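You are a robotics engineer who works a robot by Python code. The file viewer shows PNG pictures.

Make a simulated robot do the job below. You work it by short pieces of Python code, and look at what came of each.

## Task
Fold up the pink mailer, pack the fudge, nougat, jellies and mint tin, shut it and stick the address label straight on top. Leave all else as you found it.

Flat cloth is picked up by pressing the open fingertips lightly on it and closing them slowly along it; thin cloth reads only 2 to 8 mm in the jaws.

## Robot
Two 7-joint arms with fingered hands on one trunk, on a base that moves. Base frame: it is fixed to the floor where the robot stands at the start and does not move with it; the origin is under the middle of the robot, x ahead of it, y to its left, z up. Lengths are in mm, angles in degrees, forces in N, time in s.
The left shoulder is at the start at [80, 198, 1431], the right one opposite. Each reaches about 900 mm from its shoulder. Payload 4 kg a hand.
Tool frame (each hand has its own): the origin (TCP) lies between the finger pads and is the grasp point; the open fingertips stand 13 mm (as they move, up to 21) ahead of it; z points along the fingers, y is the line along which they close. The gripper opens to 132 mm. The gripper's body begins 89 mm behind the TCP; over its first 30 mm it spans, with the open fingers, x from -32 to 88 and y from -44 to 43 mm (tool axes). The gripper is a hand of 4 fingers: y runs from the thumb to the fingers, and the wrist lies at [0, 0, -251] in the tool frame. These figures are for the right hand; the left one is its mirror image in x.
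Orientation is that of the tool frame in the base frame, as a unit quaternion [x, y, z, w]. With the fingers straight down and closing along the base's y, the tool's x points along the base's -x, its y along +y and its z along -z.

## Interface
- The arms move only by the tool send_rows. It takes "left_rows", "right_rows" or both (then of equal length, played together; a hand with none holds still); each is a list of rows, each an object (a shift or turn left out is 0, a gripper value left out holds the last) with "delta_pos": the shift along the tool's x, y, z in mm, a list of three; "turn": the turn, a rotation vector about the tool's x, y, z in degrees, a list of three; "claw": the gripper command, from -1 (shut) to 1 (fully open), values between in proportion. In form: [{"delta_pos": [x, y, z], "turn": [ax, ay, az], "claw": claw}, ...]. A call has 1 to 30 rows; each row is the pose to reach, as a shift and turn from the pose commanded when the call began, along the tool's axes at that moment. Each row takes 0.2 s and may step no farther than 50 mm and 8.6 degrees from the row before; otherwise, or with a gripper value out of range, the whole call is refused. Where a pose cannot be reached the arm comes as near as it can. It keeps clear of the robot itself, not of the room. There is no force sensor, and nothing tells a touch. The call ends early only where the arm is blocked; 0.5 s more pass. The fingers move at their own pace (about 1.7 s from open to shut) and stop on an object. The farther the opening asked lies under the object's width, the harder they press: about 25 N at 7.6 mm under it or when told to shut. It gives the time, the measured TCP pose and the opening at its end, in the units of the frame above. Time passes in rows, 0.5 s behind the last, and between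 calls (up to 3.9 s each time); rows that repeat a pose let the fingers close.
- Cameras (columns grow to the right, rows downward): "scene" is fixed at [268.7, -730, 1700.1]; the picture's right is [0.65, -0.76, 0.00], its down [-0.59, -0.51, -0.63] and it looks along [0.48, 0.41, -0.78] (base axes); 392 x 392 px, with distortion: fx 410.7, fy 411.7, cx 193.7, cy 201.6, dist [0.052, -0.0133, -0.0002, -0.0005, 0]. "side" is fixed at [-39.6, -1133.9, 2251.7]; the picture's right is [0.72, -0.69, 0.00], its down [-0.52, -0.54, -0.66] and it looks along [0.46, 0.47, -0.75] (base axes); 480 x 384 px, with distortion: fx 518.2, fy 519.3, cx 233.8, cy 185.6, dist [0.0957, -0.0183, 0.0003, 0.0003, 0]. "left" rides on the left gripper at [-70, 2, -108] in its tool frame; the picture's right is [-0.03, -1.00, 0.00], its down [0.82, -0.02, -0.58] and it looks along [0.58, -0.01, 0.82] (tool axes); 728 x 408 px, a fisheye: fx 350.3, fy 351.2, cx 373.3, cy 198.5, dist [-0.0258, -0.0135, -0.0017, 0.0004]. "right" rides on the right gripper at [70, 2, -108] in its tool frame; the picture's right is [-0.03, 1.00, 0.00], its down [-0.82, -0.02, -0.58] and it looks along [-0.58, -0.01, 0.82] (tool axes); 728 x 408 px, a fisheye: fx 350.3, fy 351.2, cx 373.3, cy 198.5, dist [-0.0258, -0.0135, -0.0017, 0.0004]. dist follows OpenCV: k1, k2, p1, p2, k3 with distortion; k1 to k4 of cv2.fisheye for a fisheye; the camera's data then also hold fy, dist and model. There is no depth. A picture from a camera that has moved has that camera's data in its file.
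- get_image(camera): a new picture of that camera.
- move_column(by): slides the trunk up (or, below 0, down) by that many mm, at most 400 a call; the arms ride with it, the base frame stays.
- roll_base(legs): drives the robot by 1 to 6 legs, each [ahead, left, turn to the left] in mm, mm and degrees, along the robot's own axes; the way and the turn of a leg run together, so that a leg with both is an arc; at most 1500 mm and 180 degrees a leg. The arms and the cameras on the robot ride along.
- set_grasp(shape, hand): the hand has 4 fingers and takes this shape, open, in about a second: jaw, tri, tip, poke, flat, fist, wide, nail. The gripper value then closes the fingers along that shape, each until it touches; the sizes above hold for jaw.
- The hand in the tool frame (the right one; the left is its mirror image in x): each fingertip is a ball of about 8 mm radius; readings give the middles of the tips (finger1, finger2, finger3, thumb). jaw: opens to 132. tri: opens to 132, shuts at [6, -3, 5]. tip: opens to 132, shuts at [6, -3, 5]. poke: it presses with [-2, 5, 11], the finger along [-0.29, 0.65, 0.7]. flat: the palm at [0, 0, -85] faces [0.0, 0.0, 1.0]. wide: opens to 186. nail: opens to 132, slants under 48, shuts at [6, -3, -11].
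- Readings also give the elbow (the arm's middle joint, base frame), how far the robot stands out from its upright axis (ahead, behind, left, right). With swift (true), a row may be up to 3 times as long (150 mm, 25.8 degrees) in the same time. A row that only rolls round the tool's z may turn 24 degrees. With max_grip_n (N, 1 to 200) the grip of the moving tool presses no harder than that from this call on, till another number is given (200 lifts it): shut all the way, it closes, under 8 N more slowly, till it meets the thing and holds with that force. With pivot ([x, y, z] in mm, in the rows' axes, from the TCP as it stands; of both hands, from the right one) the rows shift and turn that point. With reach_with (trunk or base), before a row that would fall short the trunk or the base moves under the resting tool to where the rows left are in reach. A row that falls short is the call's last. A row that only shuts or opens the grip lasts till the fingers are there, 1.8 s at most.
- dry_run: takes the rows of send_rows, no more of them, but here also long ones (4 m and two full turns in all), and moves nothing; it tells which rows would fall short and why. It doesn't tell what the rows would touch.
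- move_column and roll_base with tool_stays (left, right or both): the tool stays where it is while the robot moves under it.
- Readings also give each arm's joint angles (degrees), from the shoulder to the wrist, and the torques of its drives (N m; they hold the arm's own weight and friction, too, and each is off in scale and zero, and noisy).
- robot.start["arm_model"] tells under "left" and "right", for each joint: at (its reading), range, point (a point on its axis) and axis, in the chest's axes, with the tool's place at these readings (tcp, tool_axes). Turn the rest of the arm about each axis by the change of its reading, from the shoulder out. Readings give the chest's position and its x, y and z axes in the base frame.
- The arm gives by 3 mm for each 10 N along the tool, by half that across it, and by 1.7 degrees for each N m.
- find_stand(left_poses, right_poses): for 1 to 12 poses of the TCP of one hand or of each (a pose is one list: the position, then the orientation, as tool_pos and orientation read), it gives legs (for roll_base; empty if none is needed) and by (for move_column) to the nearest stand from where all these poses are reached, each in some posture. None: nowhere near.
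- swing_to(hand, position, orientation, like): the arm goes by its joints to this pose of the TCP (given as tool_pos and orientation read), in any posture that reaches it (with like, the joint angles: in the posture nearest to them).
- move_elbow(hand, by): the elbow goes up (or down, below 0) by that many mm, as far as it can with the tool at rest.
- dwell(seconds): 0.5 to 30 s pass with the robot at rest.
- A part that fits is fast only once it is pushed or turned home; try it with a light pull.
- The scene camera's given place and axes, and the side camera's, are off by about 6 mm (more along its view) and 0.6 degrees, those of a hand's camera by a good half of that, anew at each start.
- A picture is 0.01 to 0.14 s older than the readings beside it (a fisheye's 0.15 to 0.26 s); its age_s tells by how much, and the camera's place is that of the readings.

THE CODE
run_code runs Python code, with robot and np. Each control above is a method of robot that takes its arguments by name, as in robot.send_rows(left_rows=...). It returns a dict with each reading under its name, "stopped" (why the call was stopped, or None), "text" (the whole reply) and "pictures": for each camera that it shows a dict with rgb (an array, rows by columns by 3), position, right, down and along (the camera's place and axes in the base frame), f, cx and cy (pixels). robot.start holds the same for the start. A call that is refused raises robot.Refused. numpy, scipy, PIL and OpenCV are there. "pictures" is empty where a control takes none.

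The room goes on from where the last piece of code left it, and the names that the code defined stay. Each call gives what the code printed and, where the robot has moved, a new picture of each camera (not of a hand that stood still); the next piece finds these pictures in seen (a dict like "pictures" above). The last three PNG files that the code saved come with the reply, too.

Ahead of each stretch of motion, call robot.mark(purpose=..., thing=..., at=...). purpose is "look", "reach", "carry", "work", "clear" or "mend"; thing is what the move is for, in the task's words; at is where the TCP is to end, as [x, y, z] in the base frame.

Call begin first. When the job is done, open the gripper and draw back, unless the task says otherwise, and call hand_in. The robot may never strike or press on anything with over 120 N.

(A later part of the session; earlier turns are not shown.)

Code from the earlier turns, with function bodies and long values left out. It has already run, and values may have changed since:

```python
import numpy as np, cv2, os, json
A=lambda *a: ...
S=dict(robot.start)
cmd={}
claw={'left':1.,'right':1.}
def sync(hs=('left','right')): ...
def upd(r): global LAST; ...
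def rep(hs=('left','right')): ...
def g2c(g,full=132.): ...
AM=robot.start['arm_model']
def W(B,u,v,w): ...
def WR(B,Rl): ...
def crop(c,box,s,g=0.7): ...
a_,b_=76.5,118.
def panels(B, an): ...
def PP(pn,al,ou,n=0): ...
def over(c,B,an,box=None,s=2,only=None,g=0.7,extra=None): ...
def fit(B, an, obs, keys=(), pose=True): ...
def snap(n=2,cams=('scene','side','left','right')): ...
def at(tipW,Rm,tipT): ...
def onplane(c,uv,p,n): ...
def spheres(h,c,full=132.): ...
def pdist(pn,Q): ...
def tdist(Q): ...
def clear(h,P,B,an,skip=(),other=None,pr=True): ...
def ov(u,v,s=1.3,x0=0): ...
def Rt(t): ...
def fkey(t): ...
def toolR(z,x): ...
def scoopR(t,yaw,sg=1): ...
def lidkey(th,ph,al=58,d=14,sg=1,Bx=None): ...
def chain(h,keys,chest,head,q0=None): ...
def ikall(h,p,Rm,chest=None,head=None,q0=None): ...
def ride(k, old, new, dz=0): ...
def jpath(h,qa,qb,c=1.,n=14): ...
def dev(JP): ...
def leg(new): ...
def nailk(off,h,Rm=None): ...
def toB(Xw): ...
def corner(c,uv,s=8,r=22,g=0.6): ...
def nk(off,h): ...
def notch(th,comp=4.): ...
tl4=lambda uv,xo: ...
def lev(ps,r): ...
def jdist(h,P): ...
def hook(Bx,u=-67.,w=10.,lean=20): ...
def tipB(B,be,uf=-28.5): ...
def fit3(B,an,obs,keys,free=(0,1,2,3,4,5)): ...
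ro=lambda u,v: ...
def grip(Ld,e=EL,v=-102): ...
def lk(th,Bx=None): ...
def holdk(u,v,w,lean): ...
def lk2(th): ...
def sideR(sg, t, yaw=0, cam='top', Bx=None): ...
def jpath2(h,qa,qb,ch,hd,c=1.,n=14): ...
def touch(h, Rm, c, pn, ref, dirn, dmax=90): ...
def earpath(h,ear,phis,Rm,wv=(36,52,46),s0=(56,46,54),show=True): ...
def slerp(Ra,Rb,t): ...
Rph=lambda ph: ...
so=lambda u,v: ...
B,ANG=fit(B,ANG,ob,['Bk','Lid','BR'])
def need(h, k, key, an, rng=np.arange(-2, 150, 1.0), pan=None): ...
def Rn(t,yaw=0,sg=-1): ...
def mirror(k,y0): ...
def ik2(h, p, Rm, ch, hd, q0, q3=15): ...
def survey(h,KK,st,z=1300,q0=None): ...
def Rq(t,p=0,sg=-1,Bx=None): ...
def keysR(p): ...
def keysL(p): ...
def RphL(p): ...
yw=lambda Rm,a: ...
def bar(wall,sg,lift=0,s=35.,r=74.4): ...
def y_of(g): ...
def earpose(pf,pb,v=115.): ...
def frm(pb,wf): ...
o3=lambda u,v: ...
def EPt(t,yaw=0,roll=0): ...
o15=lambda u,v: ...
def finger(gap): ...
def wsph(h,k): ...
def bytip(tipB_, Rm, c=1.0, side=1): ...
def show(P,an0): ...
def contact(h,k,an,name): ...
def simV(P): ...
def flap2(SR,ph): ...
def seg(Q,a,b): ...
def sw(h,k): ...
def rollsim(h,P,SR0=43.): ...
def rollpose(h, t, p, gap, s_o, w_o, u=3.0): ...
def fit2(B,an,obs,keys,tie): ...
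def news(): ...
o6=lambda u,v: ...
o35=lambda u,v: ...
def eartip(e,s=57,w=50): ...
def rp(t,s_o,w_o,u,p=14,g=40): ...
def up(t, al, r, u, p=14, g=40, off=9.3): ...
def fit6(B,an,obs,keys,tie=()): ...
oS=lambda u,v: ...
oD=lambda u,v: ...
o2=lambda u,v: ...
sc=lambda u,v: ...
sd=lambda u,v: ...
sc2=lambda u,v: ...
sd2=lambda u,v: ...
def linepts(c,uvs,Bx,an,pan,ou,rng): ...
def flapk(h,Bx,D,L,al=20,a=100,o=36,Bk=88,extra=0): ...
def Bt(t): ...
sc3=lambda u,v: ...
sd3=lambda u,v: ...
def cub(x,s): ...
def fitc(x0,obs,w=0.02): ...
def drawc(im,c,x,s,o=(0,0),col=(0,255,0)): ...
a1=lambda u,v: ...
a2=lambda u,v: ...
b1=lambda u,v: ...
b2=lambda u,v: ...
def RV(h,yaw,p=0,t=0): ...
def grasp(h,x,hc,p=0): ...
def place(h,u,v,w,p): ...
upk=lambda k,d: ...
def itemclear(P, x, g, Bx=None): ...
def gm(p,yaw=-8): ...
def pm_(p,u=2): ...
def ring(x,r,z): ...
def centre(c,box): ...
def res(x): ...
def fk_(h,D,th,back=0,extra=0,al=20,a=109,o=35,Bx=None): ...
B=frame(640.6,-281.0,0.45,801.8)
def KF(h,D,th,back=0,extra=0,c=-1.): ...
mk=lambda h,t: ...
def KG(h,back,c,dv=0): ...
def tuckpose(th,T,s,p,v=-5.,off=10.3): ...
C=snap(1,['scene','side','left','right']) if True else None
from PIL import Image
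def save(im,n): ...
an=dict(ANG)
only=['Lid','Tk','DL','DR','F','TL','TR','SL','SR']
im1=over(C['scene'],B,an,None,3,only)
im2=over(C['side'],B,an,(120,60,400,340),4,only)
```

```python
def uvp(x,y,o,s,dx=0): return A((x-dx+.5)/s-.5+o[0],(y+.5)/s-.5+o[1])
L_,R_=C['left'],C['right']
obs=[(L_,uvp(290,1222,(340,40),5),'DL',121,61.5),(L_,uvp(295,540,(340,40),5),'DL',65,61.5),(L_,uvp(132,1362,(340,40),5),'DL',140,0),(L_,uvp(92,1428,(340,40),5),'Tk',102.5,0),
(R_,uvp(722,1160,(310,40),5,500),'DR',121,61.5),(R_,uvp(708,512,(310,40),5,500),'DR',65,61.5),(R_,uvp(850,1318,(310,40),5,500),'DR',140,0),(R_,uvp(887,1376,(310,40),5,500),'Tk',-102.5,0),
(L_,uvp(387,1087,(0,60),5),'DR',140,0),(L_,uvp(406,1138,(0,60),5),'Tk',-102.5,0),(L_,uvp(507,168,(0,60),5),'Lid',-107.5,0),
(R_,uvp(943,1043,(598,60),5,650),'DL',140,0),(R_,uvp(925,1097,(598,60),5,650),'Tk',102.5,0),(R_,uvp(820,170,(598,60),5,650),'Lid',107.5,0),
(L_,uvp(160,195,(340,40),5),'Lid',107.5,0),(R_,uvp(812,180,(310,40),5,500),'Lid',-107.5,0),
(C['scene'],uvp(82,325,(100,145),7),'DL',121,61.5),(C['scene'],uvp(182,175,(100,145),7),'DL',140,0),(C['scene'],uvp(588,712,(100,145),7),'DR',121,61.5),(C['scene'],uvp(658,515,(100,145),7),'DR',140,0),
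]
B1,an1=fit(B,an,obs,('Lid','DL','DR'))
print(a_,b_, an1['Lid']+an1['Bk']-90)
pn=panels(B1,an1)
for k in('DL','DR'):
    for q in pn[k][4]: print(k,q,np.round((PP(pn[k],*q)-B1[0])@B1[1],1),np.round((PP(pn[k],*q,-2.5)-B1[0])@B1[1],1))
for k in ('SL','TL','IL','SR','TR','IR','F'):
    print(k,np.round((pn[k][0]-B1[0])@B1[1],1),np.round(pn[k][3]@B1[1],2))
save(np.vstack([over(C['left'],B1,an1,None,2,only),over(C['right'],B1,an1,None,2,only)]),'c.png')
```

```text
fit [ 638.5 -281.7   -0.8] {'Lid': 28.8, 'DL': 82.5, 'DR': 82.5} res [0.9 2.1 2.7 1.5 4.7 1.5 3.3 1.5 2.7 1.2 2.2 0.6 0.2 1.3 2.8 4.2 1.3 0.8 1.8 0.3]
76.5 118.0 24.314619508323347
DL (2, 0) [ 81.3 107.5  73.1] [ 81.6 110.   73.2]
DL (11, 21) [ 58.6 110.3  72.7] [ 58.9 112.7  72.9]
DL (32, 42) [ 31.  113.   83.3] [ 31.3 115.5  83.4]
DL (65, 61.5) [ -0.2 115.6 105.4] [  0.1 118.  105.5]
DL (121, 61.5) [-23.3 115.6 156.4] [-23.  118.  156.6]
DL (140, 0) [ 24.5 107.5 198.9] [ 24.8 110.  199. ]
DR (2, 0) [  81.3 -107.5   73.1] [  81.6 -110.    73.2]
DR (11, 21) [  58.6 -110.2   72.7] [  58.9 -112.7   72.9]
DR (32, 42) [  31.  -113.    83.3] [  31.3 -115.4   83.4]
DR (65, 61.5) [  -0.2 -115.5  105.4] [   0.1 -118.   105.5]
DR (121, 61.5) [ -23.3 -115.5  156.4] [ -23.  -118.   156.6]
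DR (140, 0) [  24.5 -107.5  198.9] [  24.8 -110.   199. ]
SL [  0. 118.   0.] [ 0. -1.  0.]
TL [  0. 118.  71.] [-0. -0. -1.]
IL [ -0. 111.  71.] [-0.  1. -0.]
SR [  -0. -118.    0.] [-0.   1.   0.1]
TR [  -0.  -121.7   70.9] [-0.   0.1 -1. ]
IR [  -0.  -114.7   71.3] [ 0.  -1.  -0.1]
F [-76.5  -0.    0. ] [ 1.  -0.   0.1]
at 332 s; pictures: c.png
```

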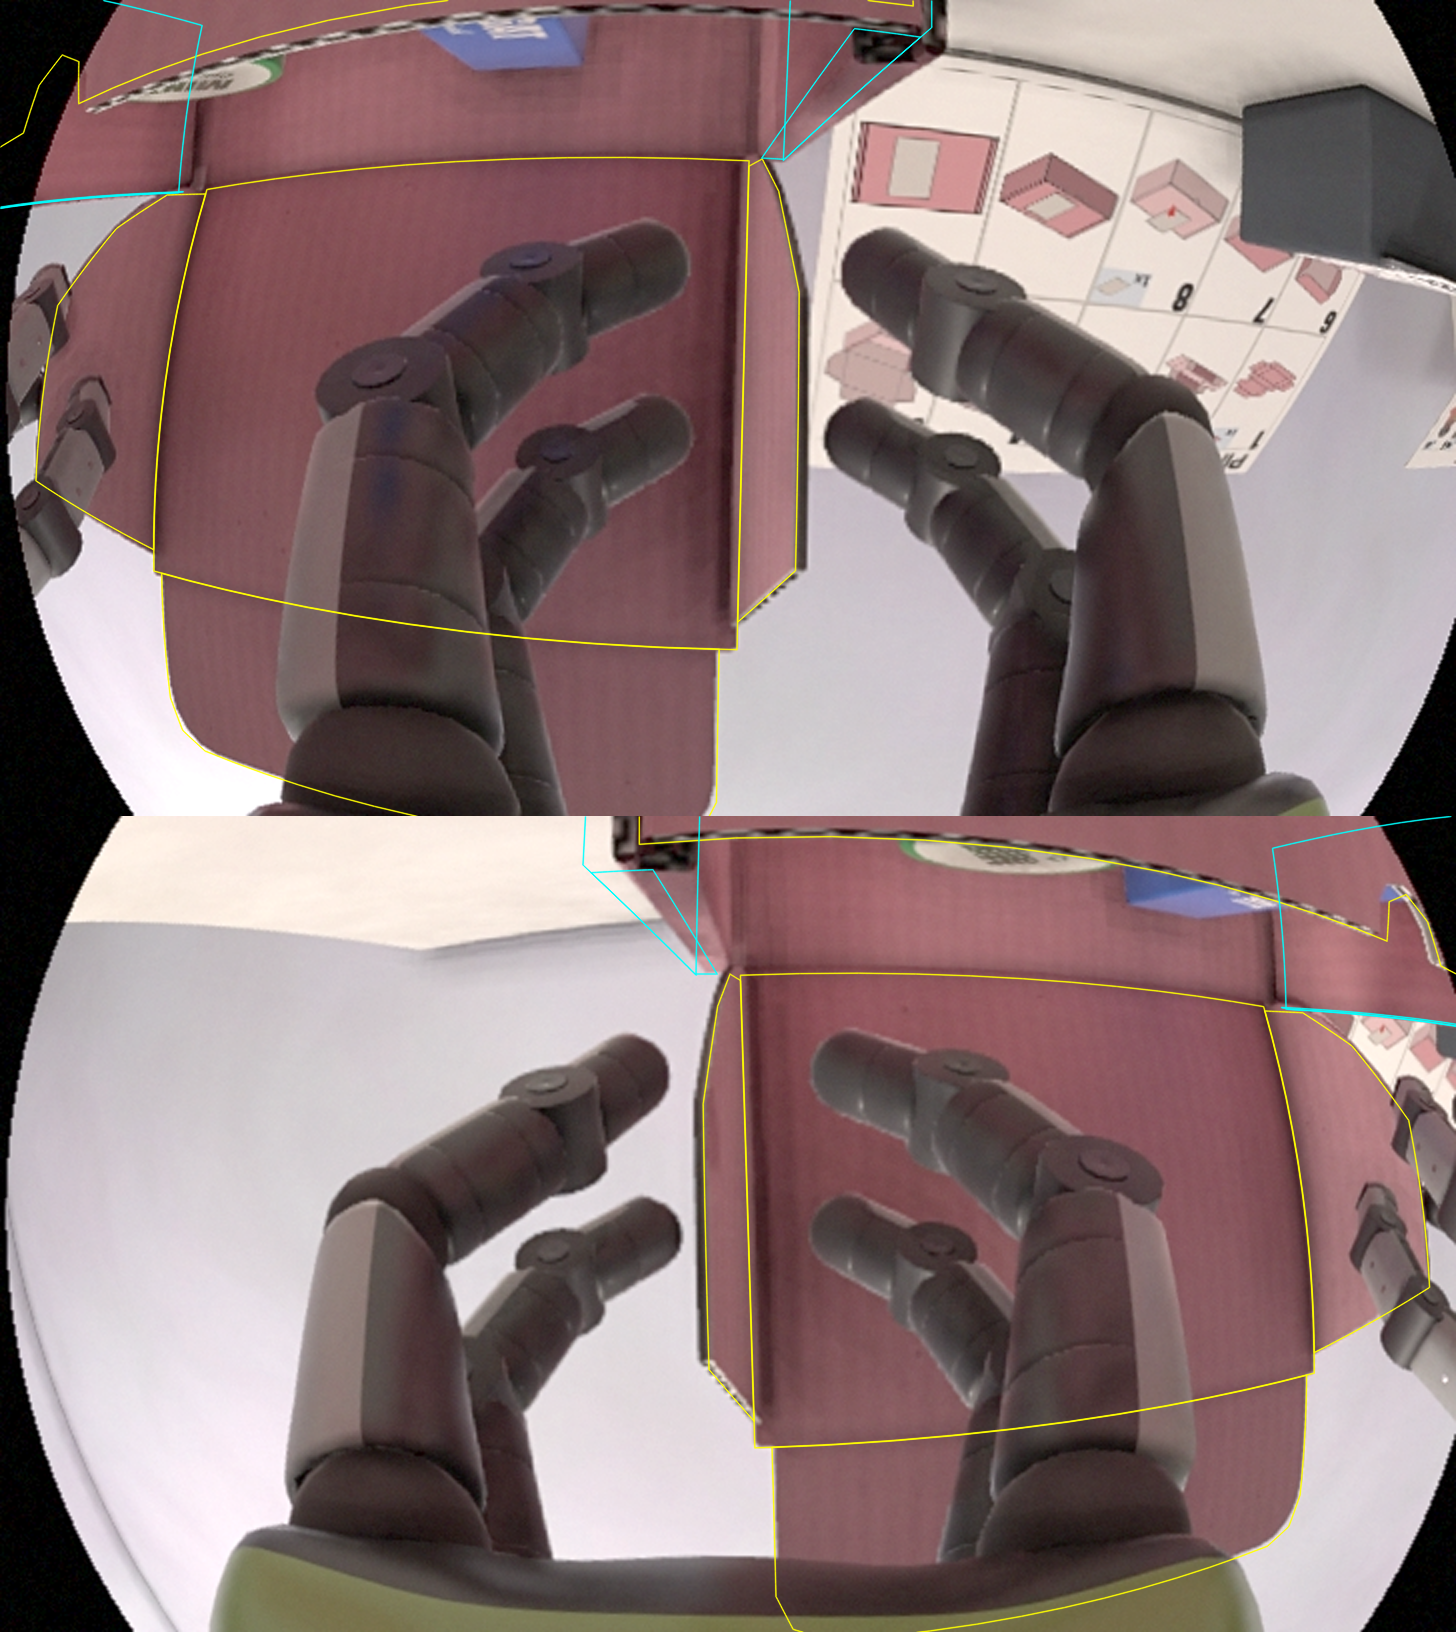

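```python
C=snap(6,['left','right','scene','side'])
L_,R_=C['left'],C['right']
print(toB(L_['position']),toB(R_['position']))
save(np.hstack([crop(L_,(365,50,425,120),14,0.55),crop(R_,(330,50,390,120),14,0.55)]),'a.png')
save(np.hstack([crop(L_,(55,70,115,130),14,0.55),crop(R_,(625,70,685,130),14,0.55)]),'b.png')
save(np.hstack([crop(C['scene'],(180,215,225,265),18,0.7),crop(C['scene'],(115,175,160,225),18,0.7)]),'c.png')
```

```text
[-147.5  101.7   90.7] [-151.2 -103.8   88.5]
at 332 s; pictures: a.png, b.png, c.png
```

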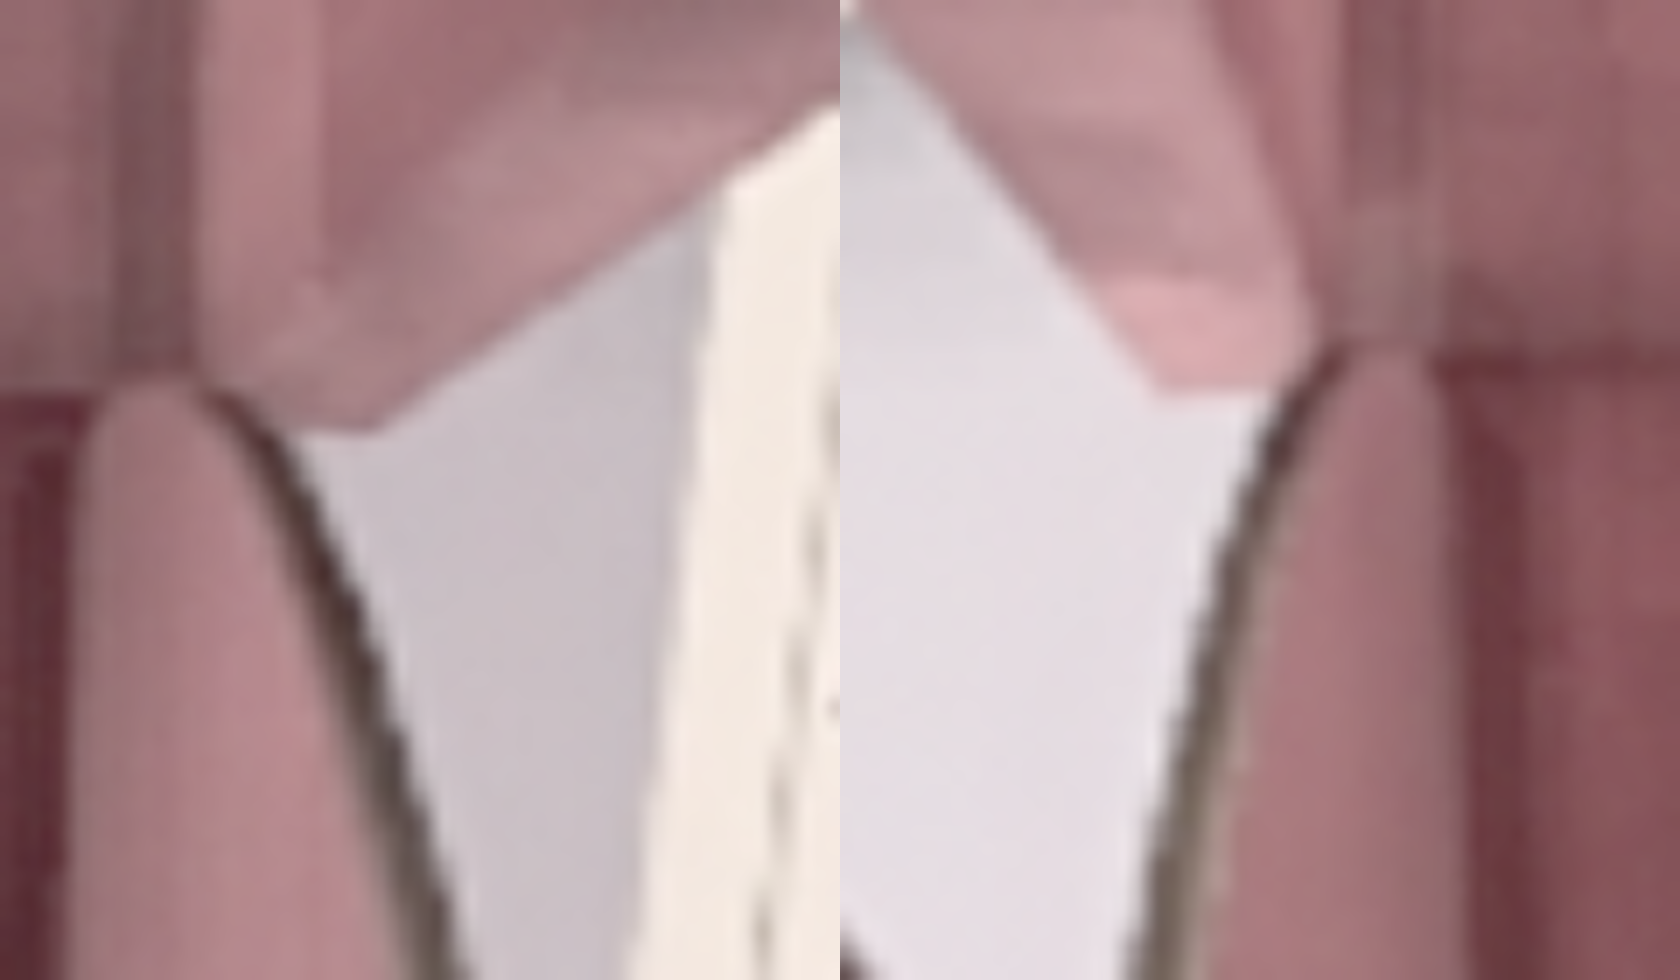

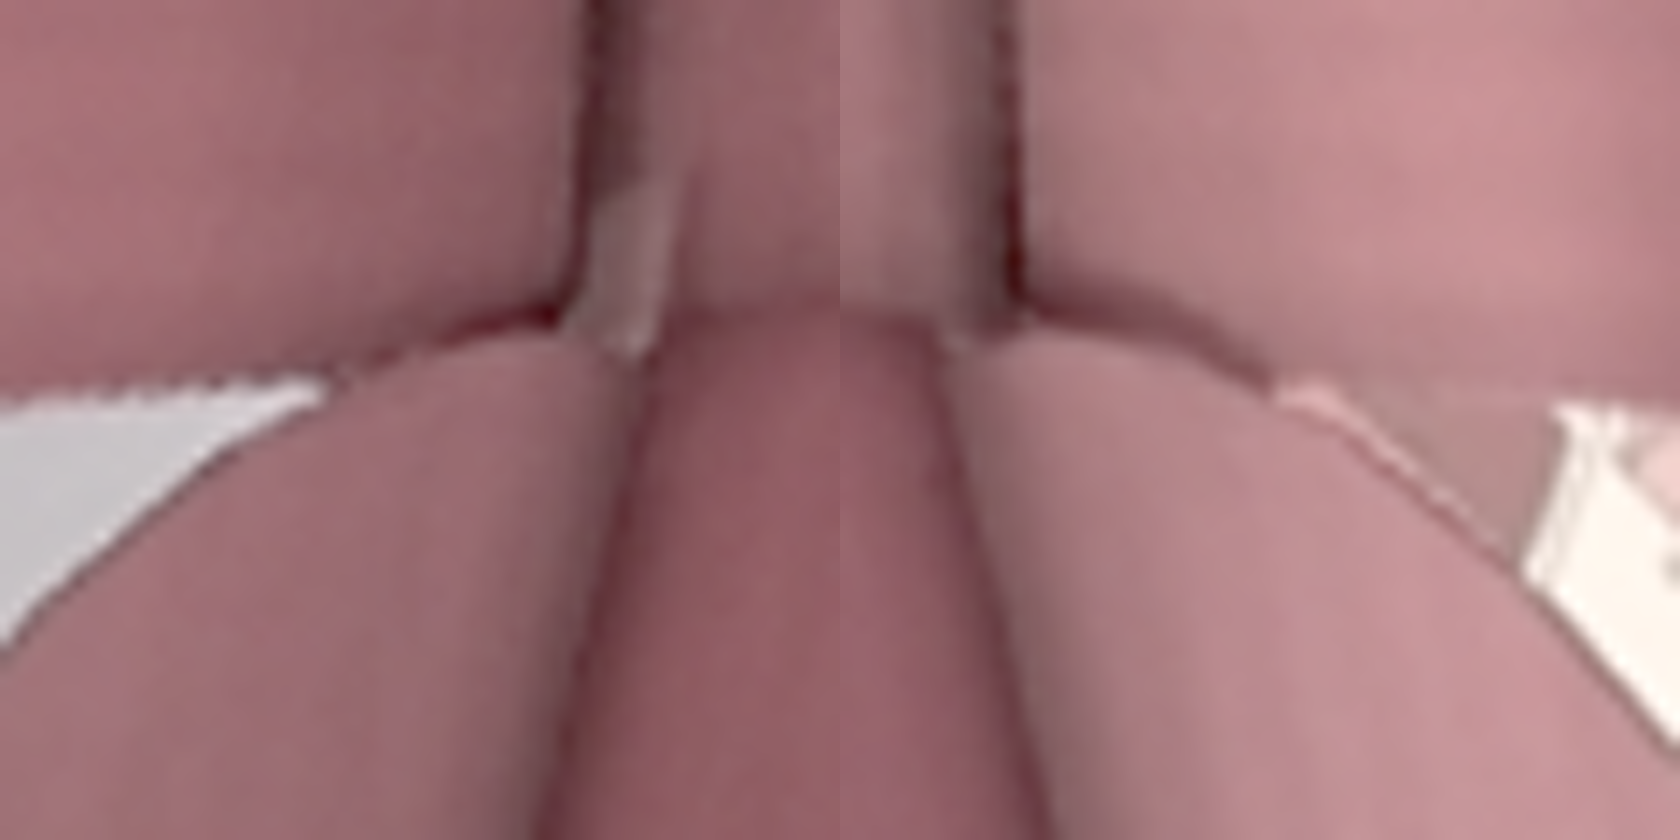

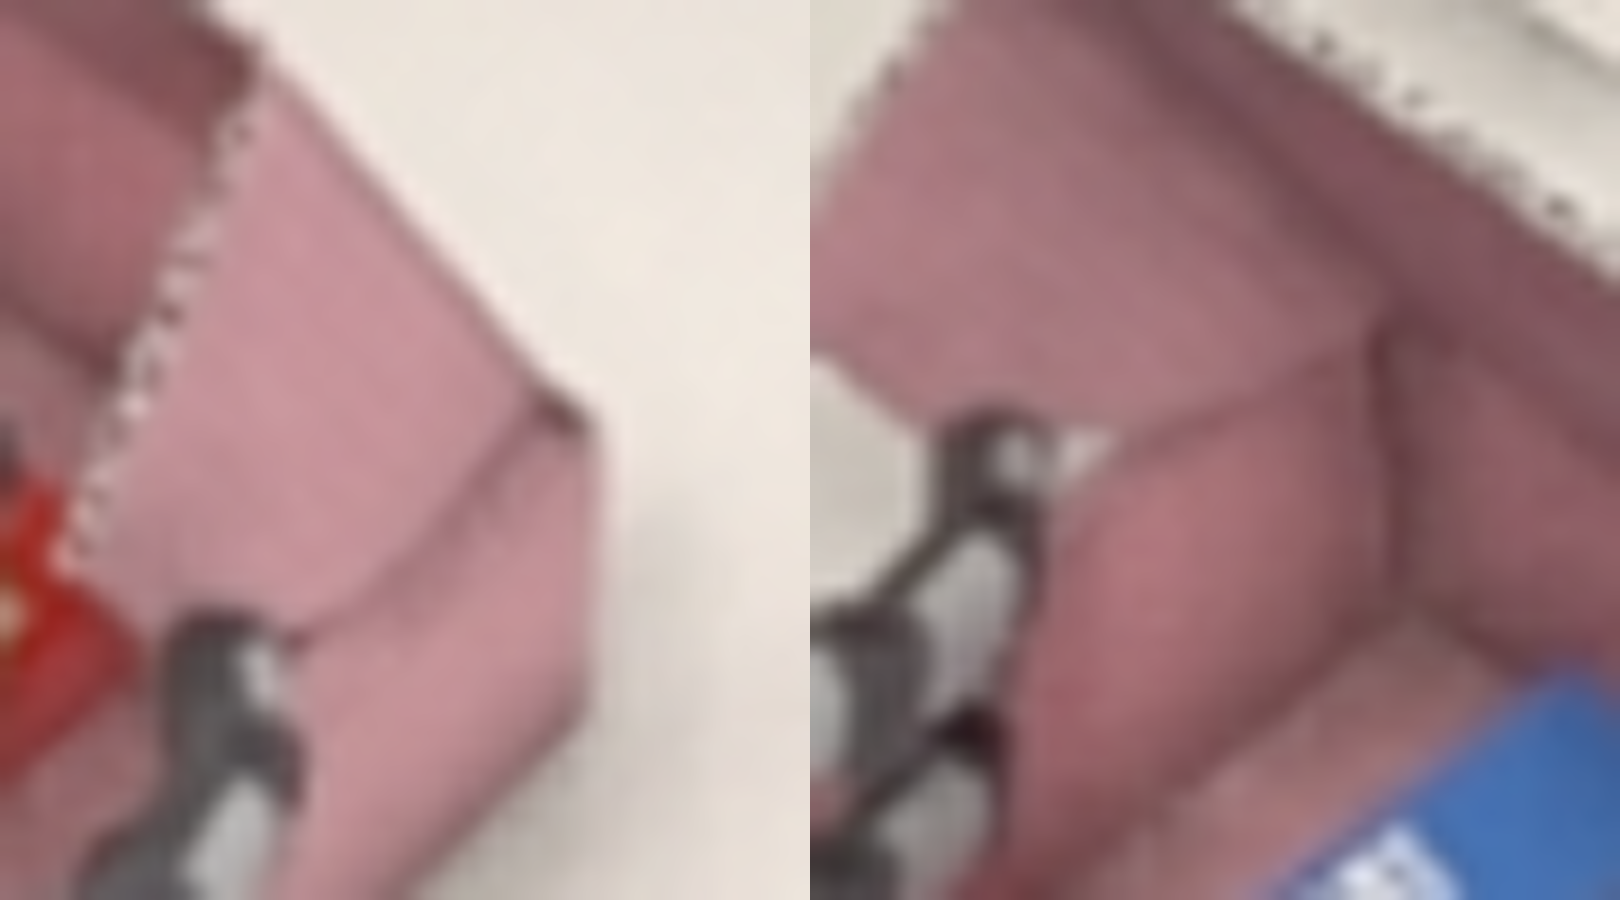

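```python
rep()
```

```text
left p [ 618.6 -175.5  920. ] err [ 1.3 -2.5  1. ] rot err [-0.5 -0.1  0.4] gap 25.1 wide q [-28.4 -37.3  31.4  87.7 -54.7 -35.5  -8.4] tq [1.13, 1.64, 4.85, 4.25, -0.22, 0.14, -0.01]
   tips(tool) [[-18.3, 21.0, 5.6], [17.9, 21.4, 5.1], [18.0, -20.8, 5.8], [-17.9, -21.0, 5.2]]
right p [ 616.2 -389.7  918.2] err [-1.8 -0.4  0.5] rot err [-0.1 -0.  -0.2] gap 25.5 jaw q [-24.  -33.7  20.9  95.9 -49.7 -31.3 -17.8] tq [0.85, 2.17, 6.54, 7.73, -0.27, 0.39, -0.1]
   tips(tool) [[17.9, 19.7, 5.1], [-17.8, 21.5, 5.3], [-18.5, -21.3, 4.6], [18.5, -21.3, 6.2]]
clock 331.9 base [115.4, -274.4, 0.1] chest [114.2, -275.2, 1389.2]
at 332 s; pictures: none, as the robot has not moved
```

```python
save(np.vstack([np.hstack([crop(L_,(400,0,490,50),9,0.6),crop(L_,(20,20,110,70),9,0.6)]),np.hstack([crop(R_,(290,0,380,50),9,0.6),crop(R_,(638,20,728,70),9,0.6)])]),'a.png')
on=['F','TL','TR','SL','SR','Bk']
save(np.vstack([np.hstack([over(C['scene'],Bx,an1,(90,180,230,305),6,on),cv2.resize(over(C['side'],Bx,an1,(155,175,255,265),8,on),(840,750))]) for Bx in (B,B1)]),'b.png')
```

```text
at 332 s; pictures: a.png, b.png
```

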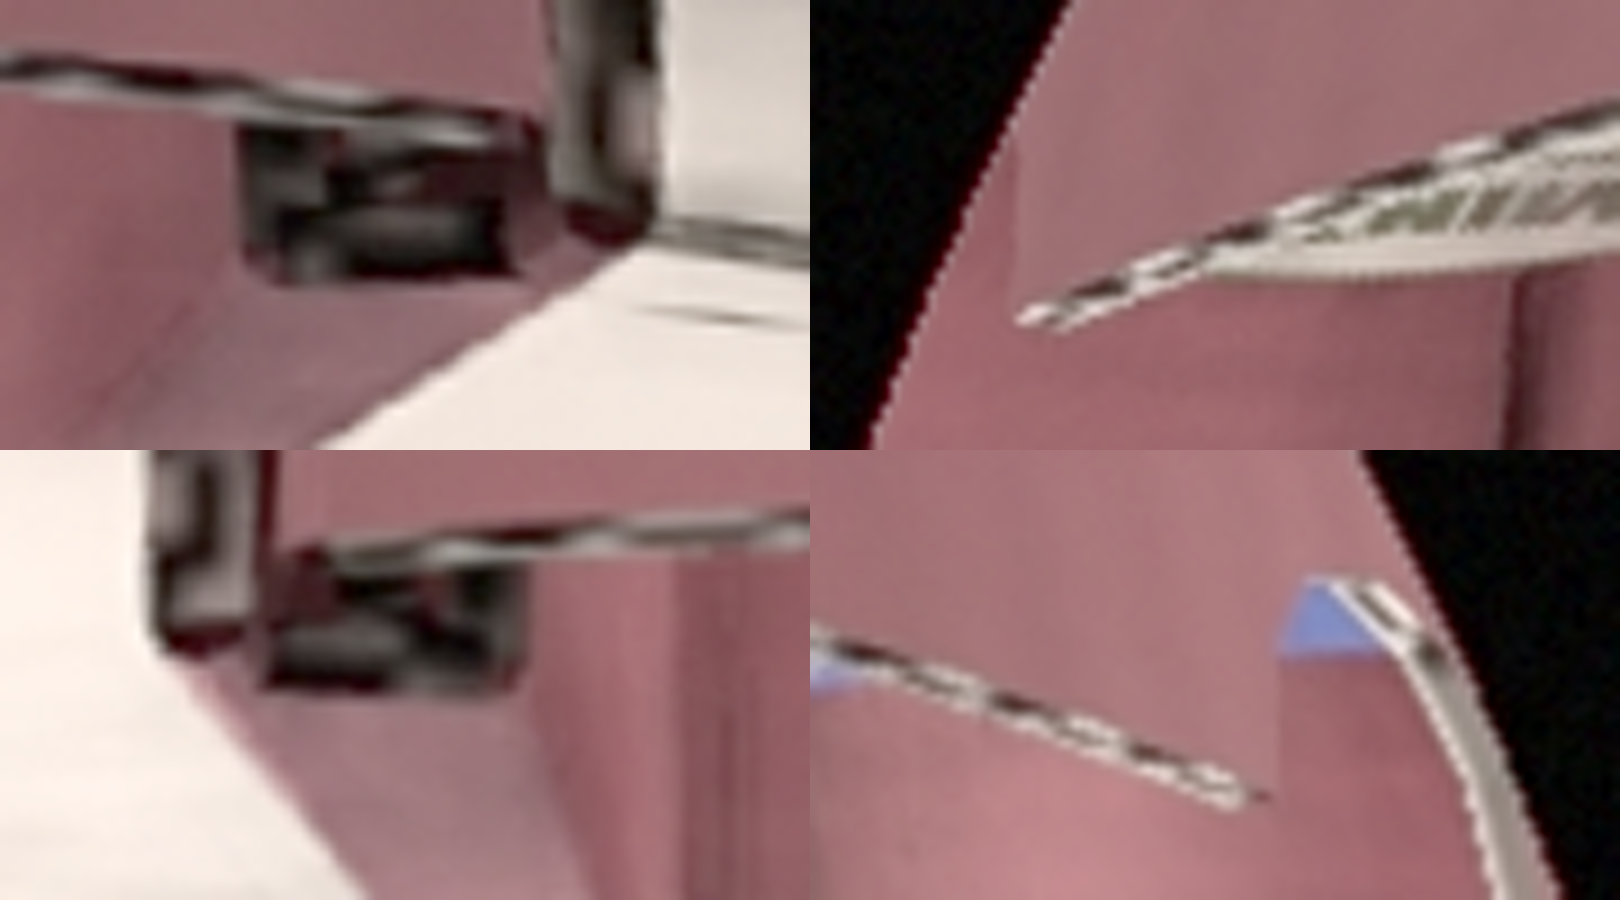

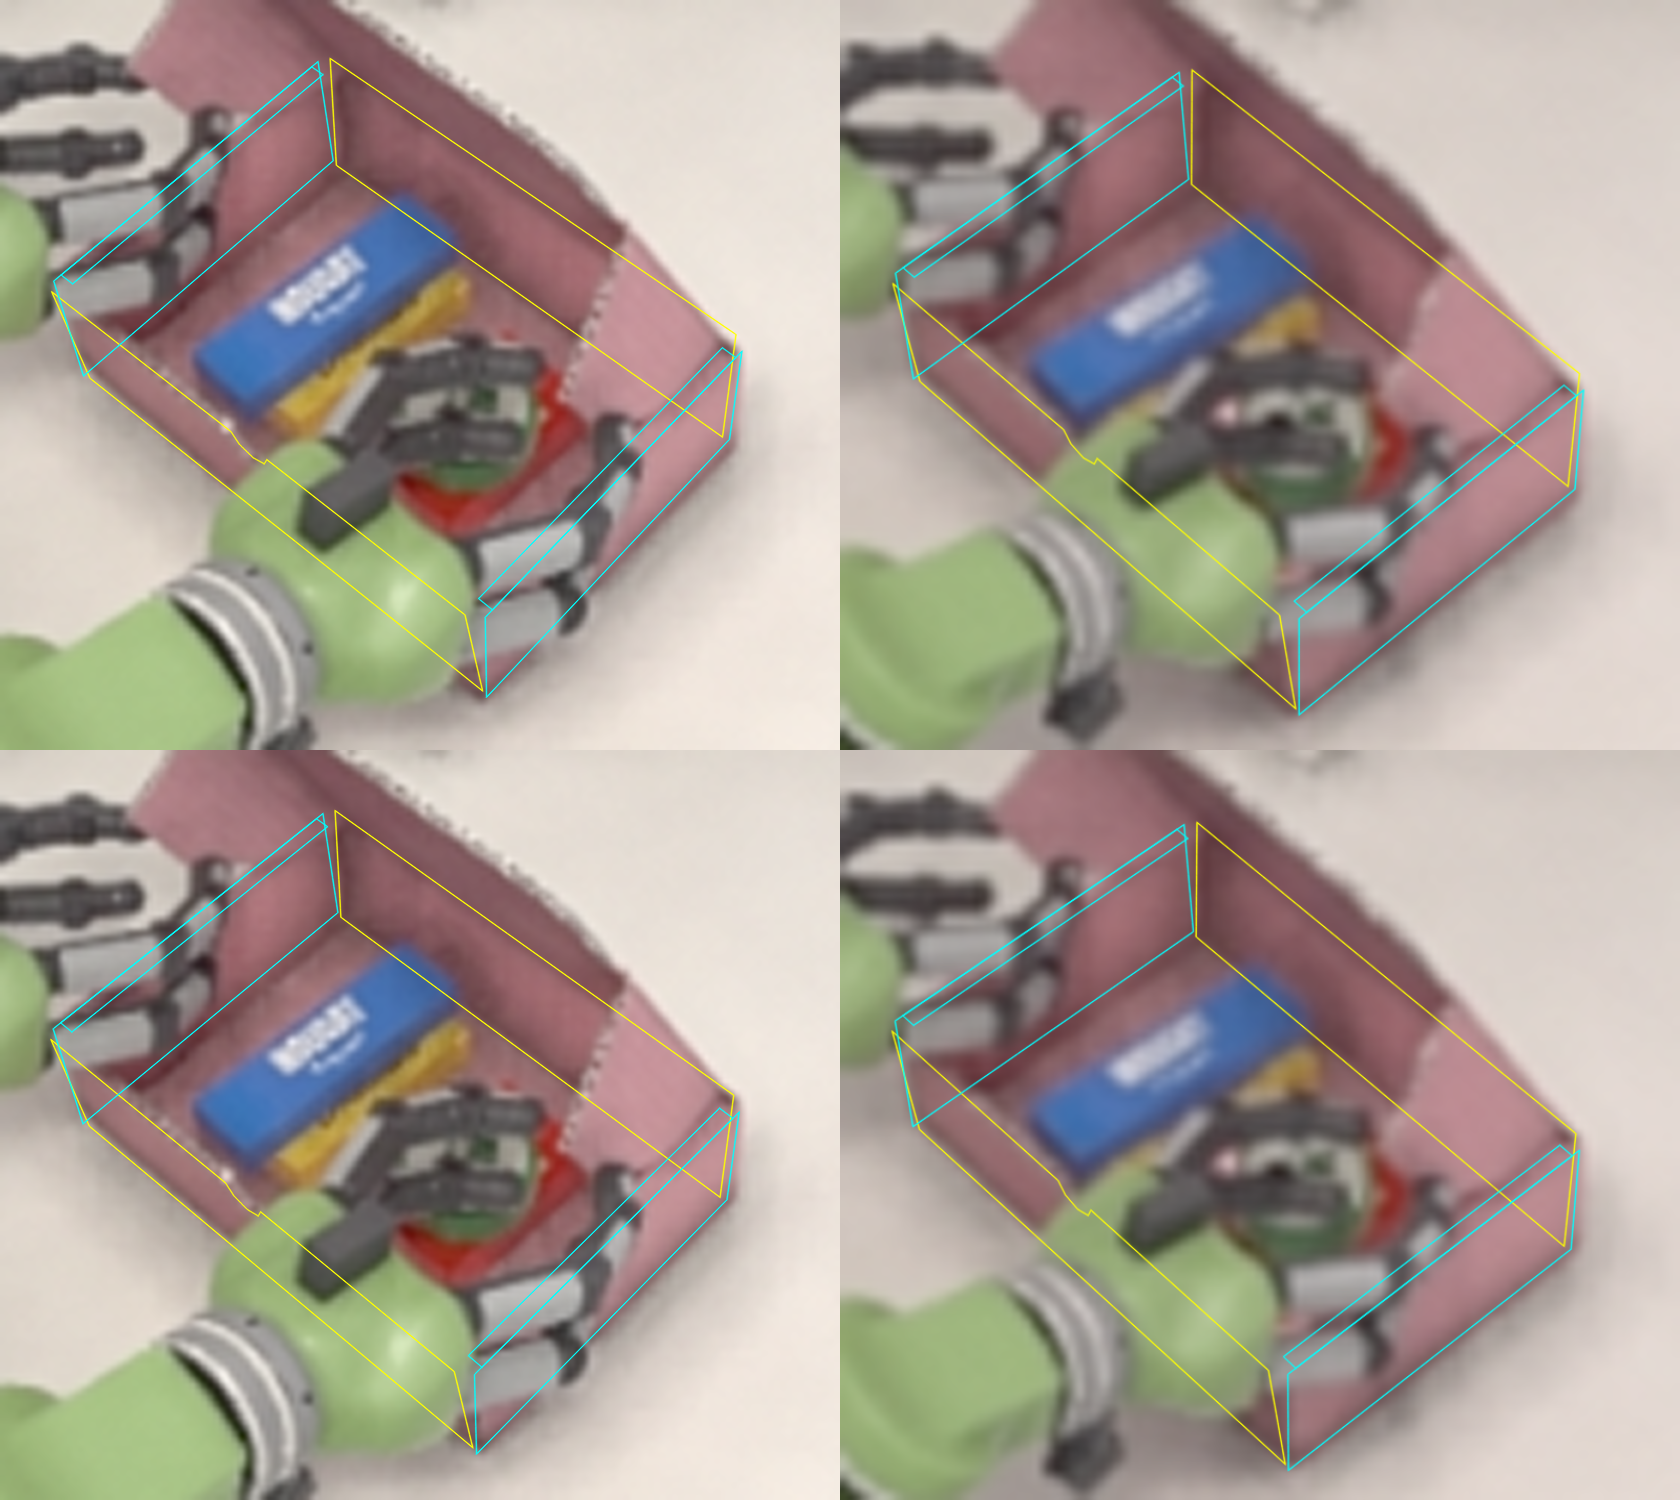

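```python
obs2=obs+[(L_,uvp(520,148,(400,0),9),'F',115,70.5),(L_,uvp(1060,330,(20,20),9,810),'F',10,70.5),(R_,uvp(300,575-450,(290,0),9),'F',-115,70.5),(R_,uvp(1235,808-450,(638,20),9,810),'F',-10,70.5),
(L_,uvp(560,205,(400,0),9),'SL',-77.5,71),(R_,uvp(250,625-450,(290,0),9),'SR',-77.5,71),
(C['scene'],uvp(226,426,(90,180),6),'F',10,70.5),(C['scene'],uvp(735,350,(90,180),6),'SR',77.5,71),(C['scene'],uvp(728,446,(90,180),6),'SR',77.5,0),(C['scene'],uvp(340,175,(90,180),6),'Bk',111,0)]
B2,an2=fit(B1,an1,obs2,('Lid','DL','DR','F','Bk','SL','SR'))
print(an2['Lid']+an2['Bk']-90)
save(np.vstack([over(C['left'],B2,an2,None,2,only),over(C['right'],B2,an2,None,2,only)]),'c.png')
```

```text
fit [ 640.7 -281.5   -1.1] {'Lid': 27.1, 'DL': 82.7, 'DR': 82.3, 'F': 87.1, 'Bk': 87.2, 'SL': 90.4, 'SR': 90.9} res [0.5 1.9 3.  1.9 5.6 2.  2.9 1.6 2.4 0.9 1.9 0.5 0.1 1.5 2.6 4.5 1.2 0.6 1.9 0.4 7.9 4.7 4.  4.1 5.7 4.3 0.8 0.6 0.3 2.1]
24.31894598578191
at 332 s; pictures: c.png
```

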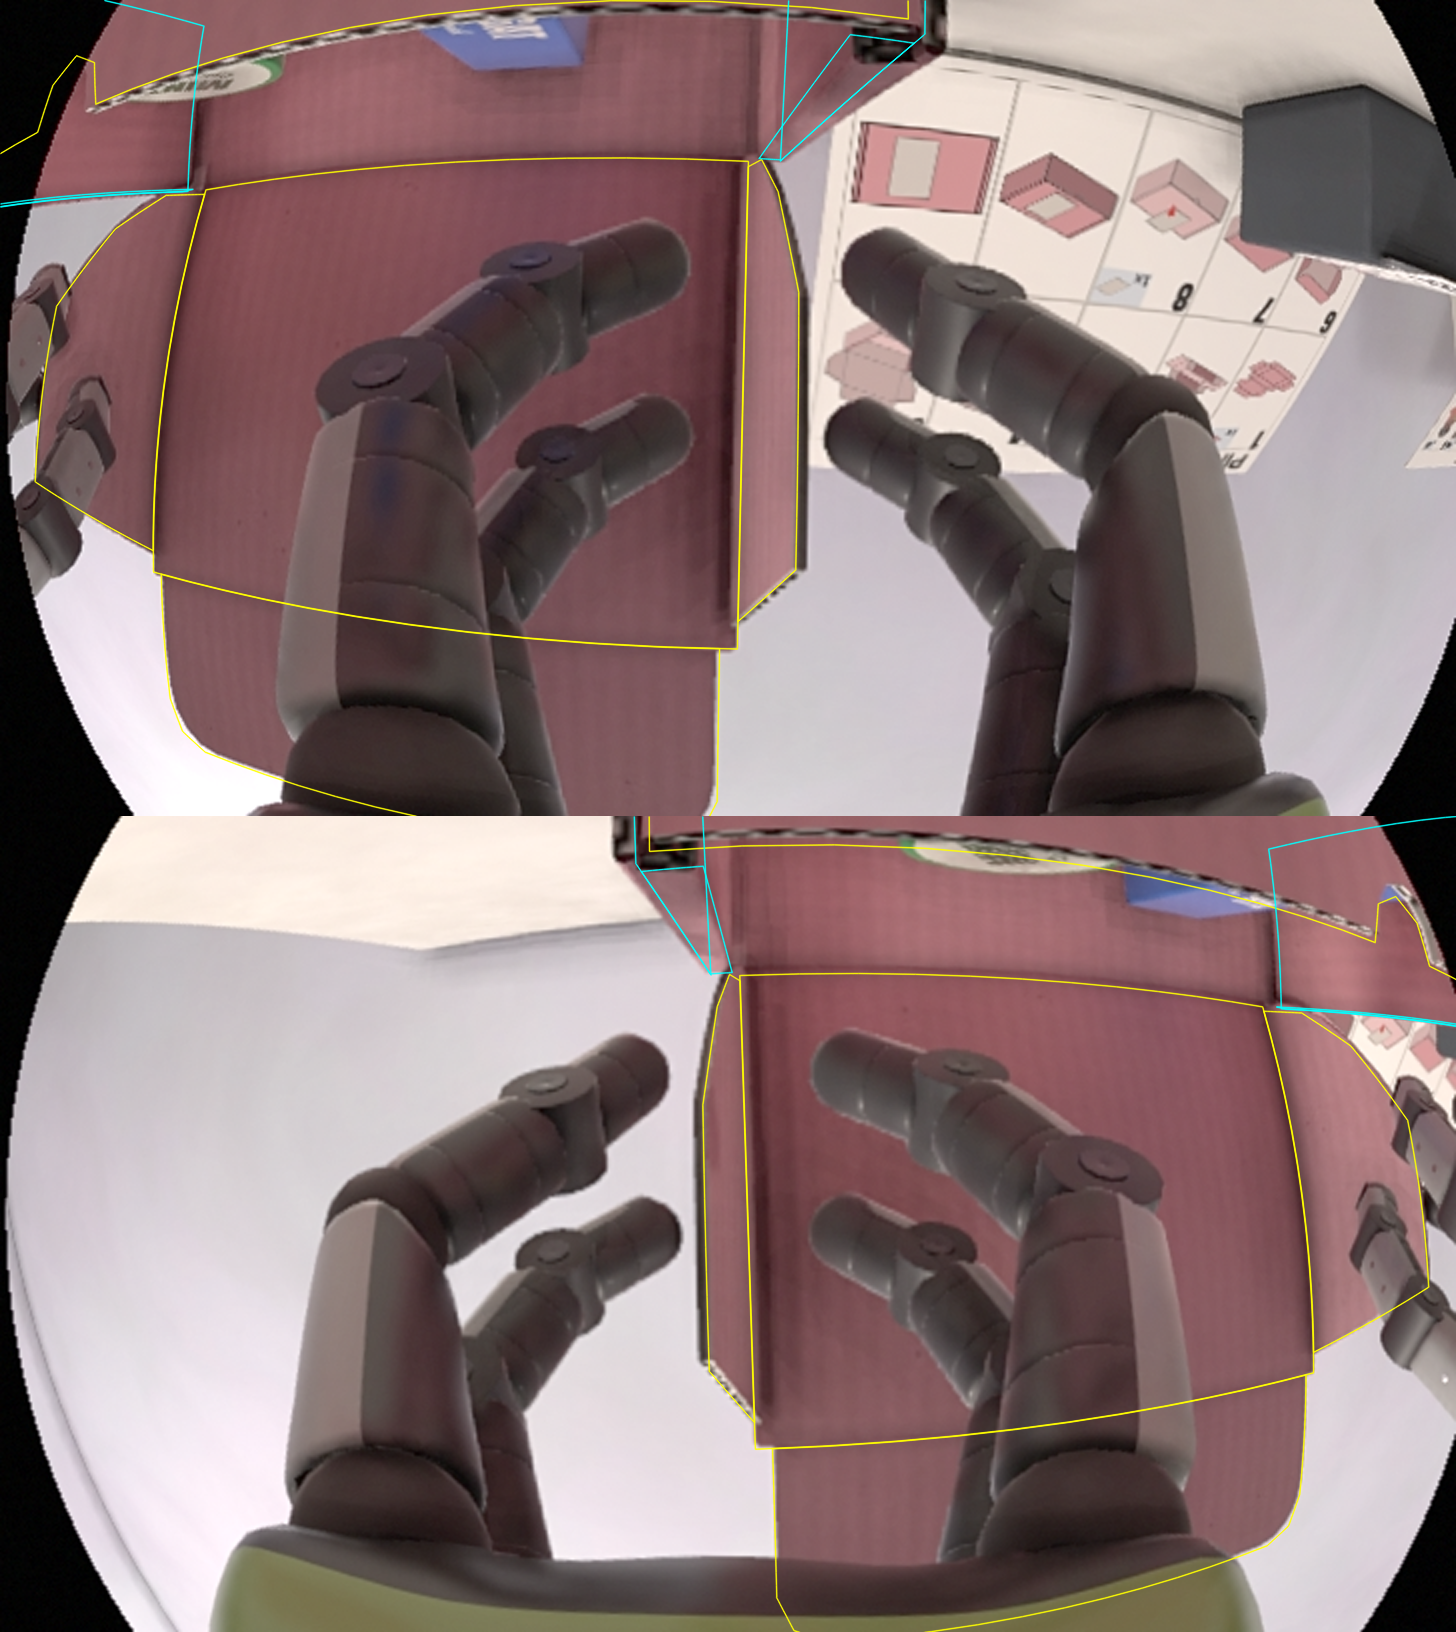

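```python
B=B2; ANG=dict(an2); ANG['SR']=90.5; ANG['Tk']=0
def RT(p,Bx=None): return WR(Bx or B,toolR((np.sin(np.radians(p)),0,-np.cos(np.radians(p))),(0,-1,0)))
def AN(th,T,D=None):
    D=D if D is not None else float(np.interp(th,[24,37,47],[82.5,86.3,88]))
    return {**ANG,'Lid':th+90-ANG['Bk'],'Tk':T,'DL':D,'DR':D}
VT=8.
def kpinch(th,T,p,s=55,back=0,c=-1.):
    pn=panels(B,AN(th,T))['Tk']; Rm=RT(p); return (PP(pn,VT,s,-1.25)-(5+back)*Rm[:,2],Rm,c)
def kpush(th,T,p,s,gap=26,off=10.3):
    pn=panels(B,AN(th,T))['Tk']; Rm=RT(p); return (at(PP(pn,VT,s,-off),Rm,(0,-(8+gap/2),5)),Rm,g2c(gap))
PIN=[(24.3,0,42),(27,15,55),(30,35,68),(32,55,76),(33,68,79)]
PSH=[(35,74,77,51),(41,90,71,47.5),(50,100,63,44),(60,104,56,41.5),(66,102,52,40.5),(70,98,50,40)]
KR=[kpinch(24.3,0,46,back=50,c=g2c(40)),kpinch(24.3,0,42,c=g2c(40))]+[kpinch(*k) for k in PIN]+[kpush(*k) for k in PSH]
SR_=[(24.3,0),(24.3,0)]+[k[:2] for k in PIN+PSH]
def khold(press=0,up=0,u=-48,t=50):
    Rm=Rq(t,3,1); return (at(W(B,u,119.5,81.5+up-press),Rm,(0,8*np.sign(Rm[2,1]),5)),Rm,-1.)
KH=khold()
print('hold',toB(KH[0]))
for k,s in zip(KR,SR_):
    an_=AN(*s); pn=panels(B,an_)
    print(s,np.round(toB(k[0])),'tip',np.round(toB(PP(pn['Tk'],0,65,-2.5)),1)[[0,2]],clear('right',[k],B,an_,skip=('Tk',),other=[KH],pr=False),clear('right',[k],B,an_,pr=False),clear('left',[KH],B,an_,skip=('TL','SL','IL','FL'),pr=False))
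    Q,r_=wsph('right',k); loc=(Q-k[0])@k[1]; m=loc[:,1]>0; print('      lower pair to tuck',round((pdist(pn['Tk'],Q[m])-r_[m]).min(),1))
for st in [(35,-200),(35,-274),(50,-220)]:
  for cz in(1389,1320):
    ch=A(st[0]-1.2,st[1],cz); print(st,cz)
    o=chain('right',[k[:2] for k in KR],ch,0)
    for i in(0,1,4,6,9,12): print('   R',np.round(o[i][0]).astype(int),round(o[i][1],1))
    o=chain('left',[KH[:2]],ch,0); print('   L',np.round(o[0][0]).astype(int),round(o[0][1],1))
print(AM['right']['range'],AM['left']['range'])
```

```text
hold [-48.3 128.5  78.6]
(24.3, 0) [-42.   8. 295.] tip [ -5.4 266.6] ['Lid:92'] ['Tk:38'] ['F:10']
      lower pair to tuck 42.3
(24.3, 0) [ -6.   8. 261.] tip [ -5.4 266.6] ['Lid:44'] ['Tk:17'] ['F:10']
      lower pair to tuck 17.4
(24.3, 0) [ -6.   8. 261.] tip [ -5.4 266.6] ['Lid:44'] ['Tk:-2'] ['F:10']
      lower pair to tuck -1.6
(27, 15) [-27.   8. 248.] tip [-28.8 253.3] ['Lid:45'] ['Tk:-2'] ['F:10']
      lower pair to tuck -1.5
(30, 35) [-48.   8. 226.] tip [-51.9 229.3] ['Lid:47'] ['Tk:-1'] ['F:10']
      lower pair to tuck -1.3
(32, 55) [-58.   8. 202.] tip [-63.2 202.8] ['Lid:46'] ['Tk:-1'] ['F:10']
      lower pair to tuck -1.4
(33, 68) [-60.   8. 187.] tip [-64.9 185.6] ['Lid:45'] ['Tk:-2'] ['F:10']
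      lower pair to tuck -1.8
(35, 74) [-66.   8. 166.] tip [-67.2 173.9] ['Lid:44'] ['Tk:0'] ['DL:9']
      lower pair to tuck 18.6
(41, 90) [-71.   8. 141.] tip [-67.8 142.4] ['F:40'] ['Tk:0'] ['DL:6']
      lower pair to tuck 13.1
(50, 100) [-78.   8. 117.] tip [-68.  111.5] ['F:17'] ['Tk:0'] ['DL:0']
      lower pair to tuck 12.7
(60, 104) [-85.   8.  94.] tip [-68.5  83.6] ['F:3'] ['Tk:0'] ['DL:1']
      lower pair to tuck 18.1
(66, 102) [-91.   8.  81.] tip [-71.2  68.6] ['F:9'] ['Tk:0'] ['DL:1']
      lower pair to tuck 21.1
(70, 98) [-95.   8.  72.] tip [-75.  59.] ['F:6'] ['Tk:0'] ['DL:1']
      lower pair to tuck 21.9
(35, -200) 1389
   R [ -23  -21   57   91   14 -101 -130] 0.0
   R [ -20  -13   53   82   16  -98 -132] 0.0
   R [ -27  -29   35   98  -24  -54 -126] 0.0
   R [-30 -25  20  96 -58 -39 -99] 0.0
   R [ -30  -27   25   91  -33  -46 -115] 0.0
   R [ -28  -26   28   88  -15  -56 -124] 0.0
   L [   5   16   22   45   83 -105  -67] 0.0
(35, -200) 1320
   R [ -23  -19   67   88   20 -113 -127] 0.0
   R [ -20  -11   63   79   22 -110 -129] 0.0
   R [ -27  -31   45  102  -15  -65 -131] 0.0
   R [ -30  -31   31  102  -43  -45 -114] 0.0
   R [ -30  -32   35   98  -23  -56 -122] 0.0
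   R [ -28  -32   38   94   -8  -67 -127] 0.0
   L [   5    8   37   48   88 -115  -53] 0.0
(35, -274) 1389
   R [ -33  -14   56   84    8 -103 -120] 0.0
   R [ -29   -7   52   75   10  -99 -123] 0.0
   R [ -39  -22   37   89  -31  -63 -112] 0.0
   R [-42 -19  24  86 -59 -52 -89] 0.0
   R [ -42  -20   28   82  -38  -58 -100] 0.0
   R [ -40  -20   30   79  -21  -64 -109] 0.0
   L [  14   19   22   40   86 -113  -70] 0.0
(35, -274) 1320
   R [ -33  -12   65   81   14 -114 -118] 0.0
   R [ -29   -5   60   72   16 -110 -121] 0.0
   R [ -39  -24   46   93  -23  -72 -118] 0.0
   R [ -42  -24   34   92  -48  -57 -102] 0.0
   R [ -42  -25   37   89  -29  -66 -108] 0.0
   R [ -40  -25   40   85  -13  -75 -113] 0.0
   L [  14   11   39   41   92 -123  -56] 0.0
(50, -220) 1389
   R [ -27  -23   58   91   12 -102 -126] 0.0
   R [ -23  -15   54   82   14  -99 -129] 0.0
   R [ -33  -30   37   98  -28  -57 -119] 0.0
   R [-36 -26  23  95 -59 -45 -94] 0.0
   R [ -35  -28   27   90  -36  -51 -108] 0.0
   R [ -33  -27   30   87  -18  -59 -117] 0.0
   L [   8   12   25   46   85 -109  -66] 0.0
(50, -220) 1320
   R [ -27  -21   69   88   18 -114 -123] 0.0
   R [ -23  -14   65   79   20 -111 -126] 0.0
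   R [ -33  -32   46  101  -19  -67 -125] 0.0
   R [ -36  -32   33  101  -46  -50 -107] 0.0
   R [ -35  -34   37   97  -26  -60 -116] 0.0
   R [ -33  -33   40   93  -11  -70 -120] 0.0
   L [   8    4   41   49   90 -118  -53] 0.0
[[-107.0, 107.0], [-66.0, 124.0], [-26.0, 95.0], [2.0, 147.0], [-164.0, 164.0], [-164.0, 164.0], [-172.0, 172.0]] [[-107.0, 107.0], [-66.0, 124.0], [-26.0, 95.0], [2.0, 147.0], [-164.0, 164.0], [-164.0, 164.0], [-172.0, 172.0]]
at 332 s; pictures: none, as the robot has not moved
```

```python
PSH=[(35,74,76,51),(41,90,66,47),(50,100,55,43),(60,104,49,40.5),(66,102,47,39.5),(70,98,46,39.5)]
def dense(K,n=4): 
    K=np.array(K,float); t=np.linspace(0,len(K)-1,(len(K)-1)*n+1); return np.array([np.interp(t,np.arange(len(K)),K[:,j]) for j in range(K.shape[1])]).T
print([clear('right',[kpush(*k,gap=34)],B,AN(*k[:2]),skip=('Tk',),pr=False)[0] for k in dense(PSH)])
old=S['robot x, y, heading']
# clearance of both hands while the base rolls
for h in('left','right'):
    P=[(cmd[h][0]+A(dx,dy,0),cmd[h][1],claw[h]) for dx,dy in [(0,0),(-10,0),(-20,0),(-30,0),(-40,15),(-50,30),(-60,45),(-70,60),(-80,74)]]
    clear(h,P,B,AN(24.3,0))
robot.mark(purpose='clear',thing='pink mailer lid flaps',at=[536,-315,918])
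r=upd(robot.roll_base(legs=[[-30,0,0],[-50,74,0]])); sync(); news(); rep()
```

```text
['Lid:44', 'Lid:43', 'Lid:42', 'F:40', 'F:35', 'F:29', 'F:24', 'F:20', 'F:16', 'F:13', 'F:11', 'F:11', 'F:11', 'F:13', 'F:15', 'F:16', 'F:17', 'F:14', 'F:12', 'F:9', 'F:6']
left DL:4 DL:7 DL:14 TL:19 TL:19 TL:17 SL:22 SL:34 SL:48
right DR:4 DR:4 DR:10 DR:18 TR:15 TR:18 F:17 F:20 F:25
[]
left p [536.4 -99.6 920.7] err [0. 0. 0.] rot err [0. 0. 0.] gap 25.1 wide q [-28.2 -37.4  31.5  87.7 -54.6 -35.3  -8.8] tq [0.68, 2.8, 5.12, 4.5, -0.17, 0.05, 0.05]
   tips(tool) [[-18.3, 21.0, 5.6], [17.9, 21.4, 5.1], [18.0, -20.8, 5.8], [-17.9, -21.0, 5.2]]
right p [ 533.9 -314.6  919.9] err [0. 0. 0.] rot err [0. 0. 0.] gap 25.5 jaw q [-24.1 -33.7  20.9  95.9 -49.7 -31.4 -17.8] tq [0.88, 2.1, 6.57, 7.81, -0.3, 0.26, -0.04]
   tips(tool) [[17.9, 19.7, 5.1], [-17.8, 21.5, 5.3], [-18.5, -21.3, 4.6], [18.5, -21.3, 6.2]]
clock 334.1 base [35.3, -203.9, 0.3] chest [31.9, -198.9, 1390.0]
at 334 s; pictures: scene, right, left, side
```

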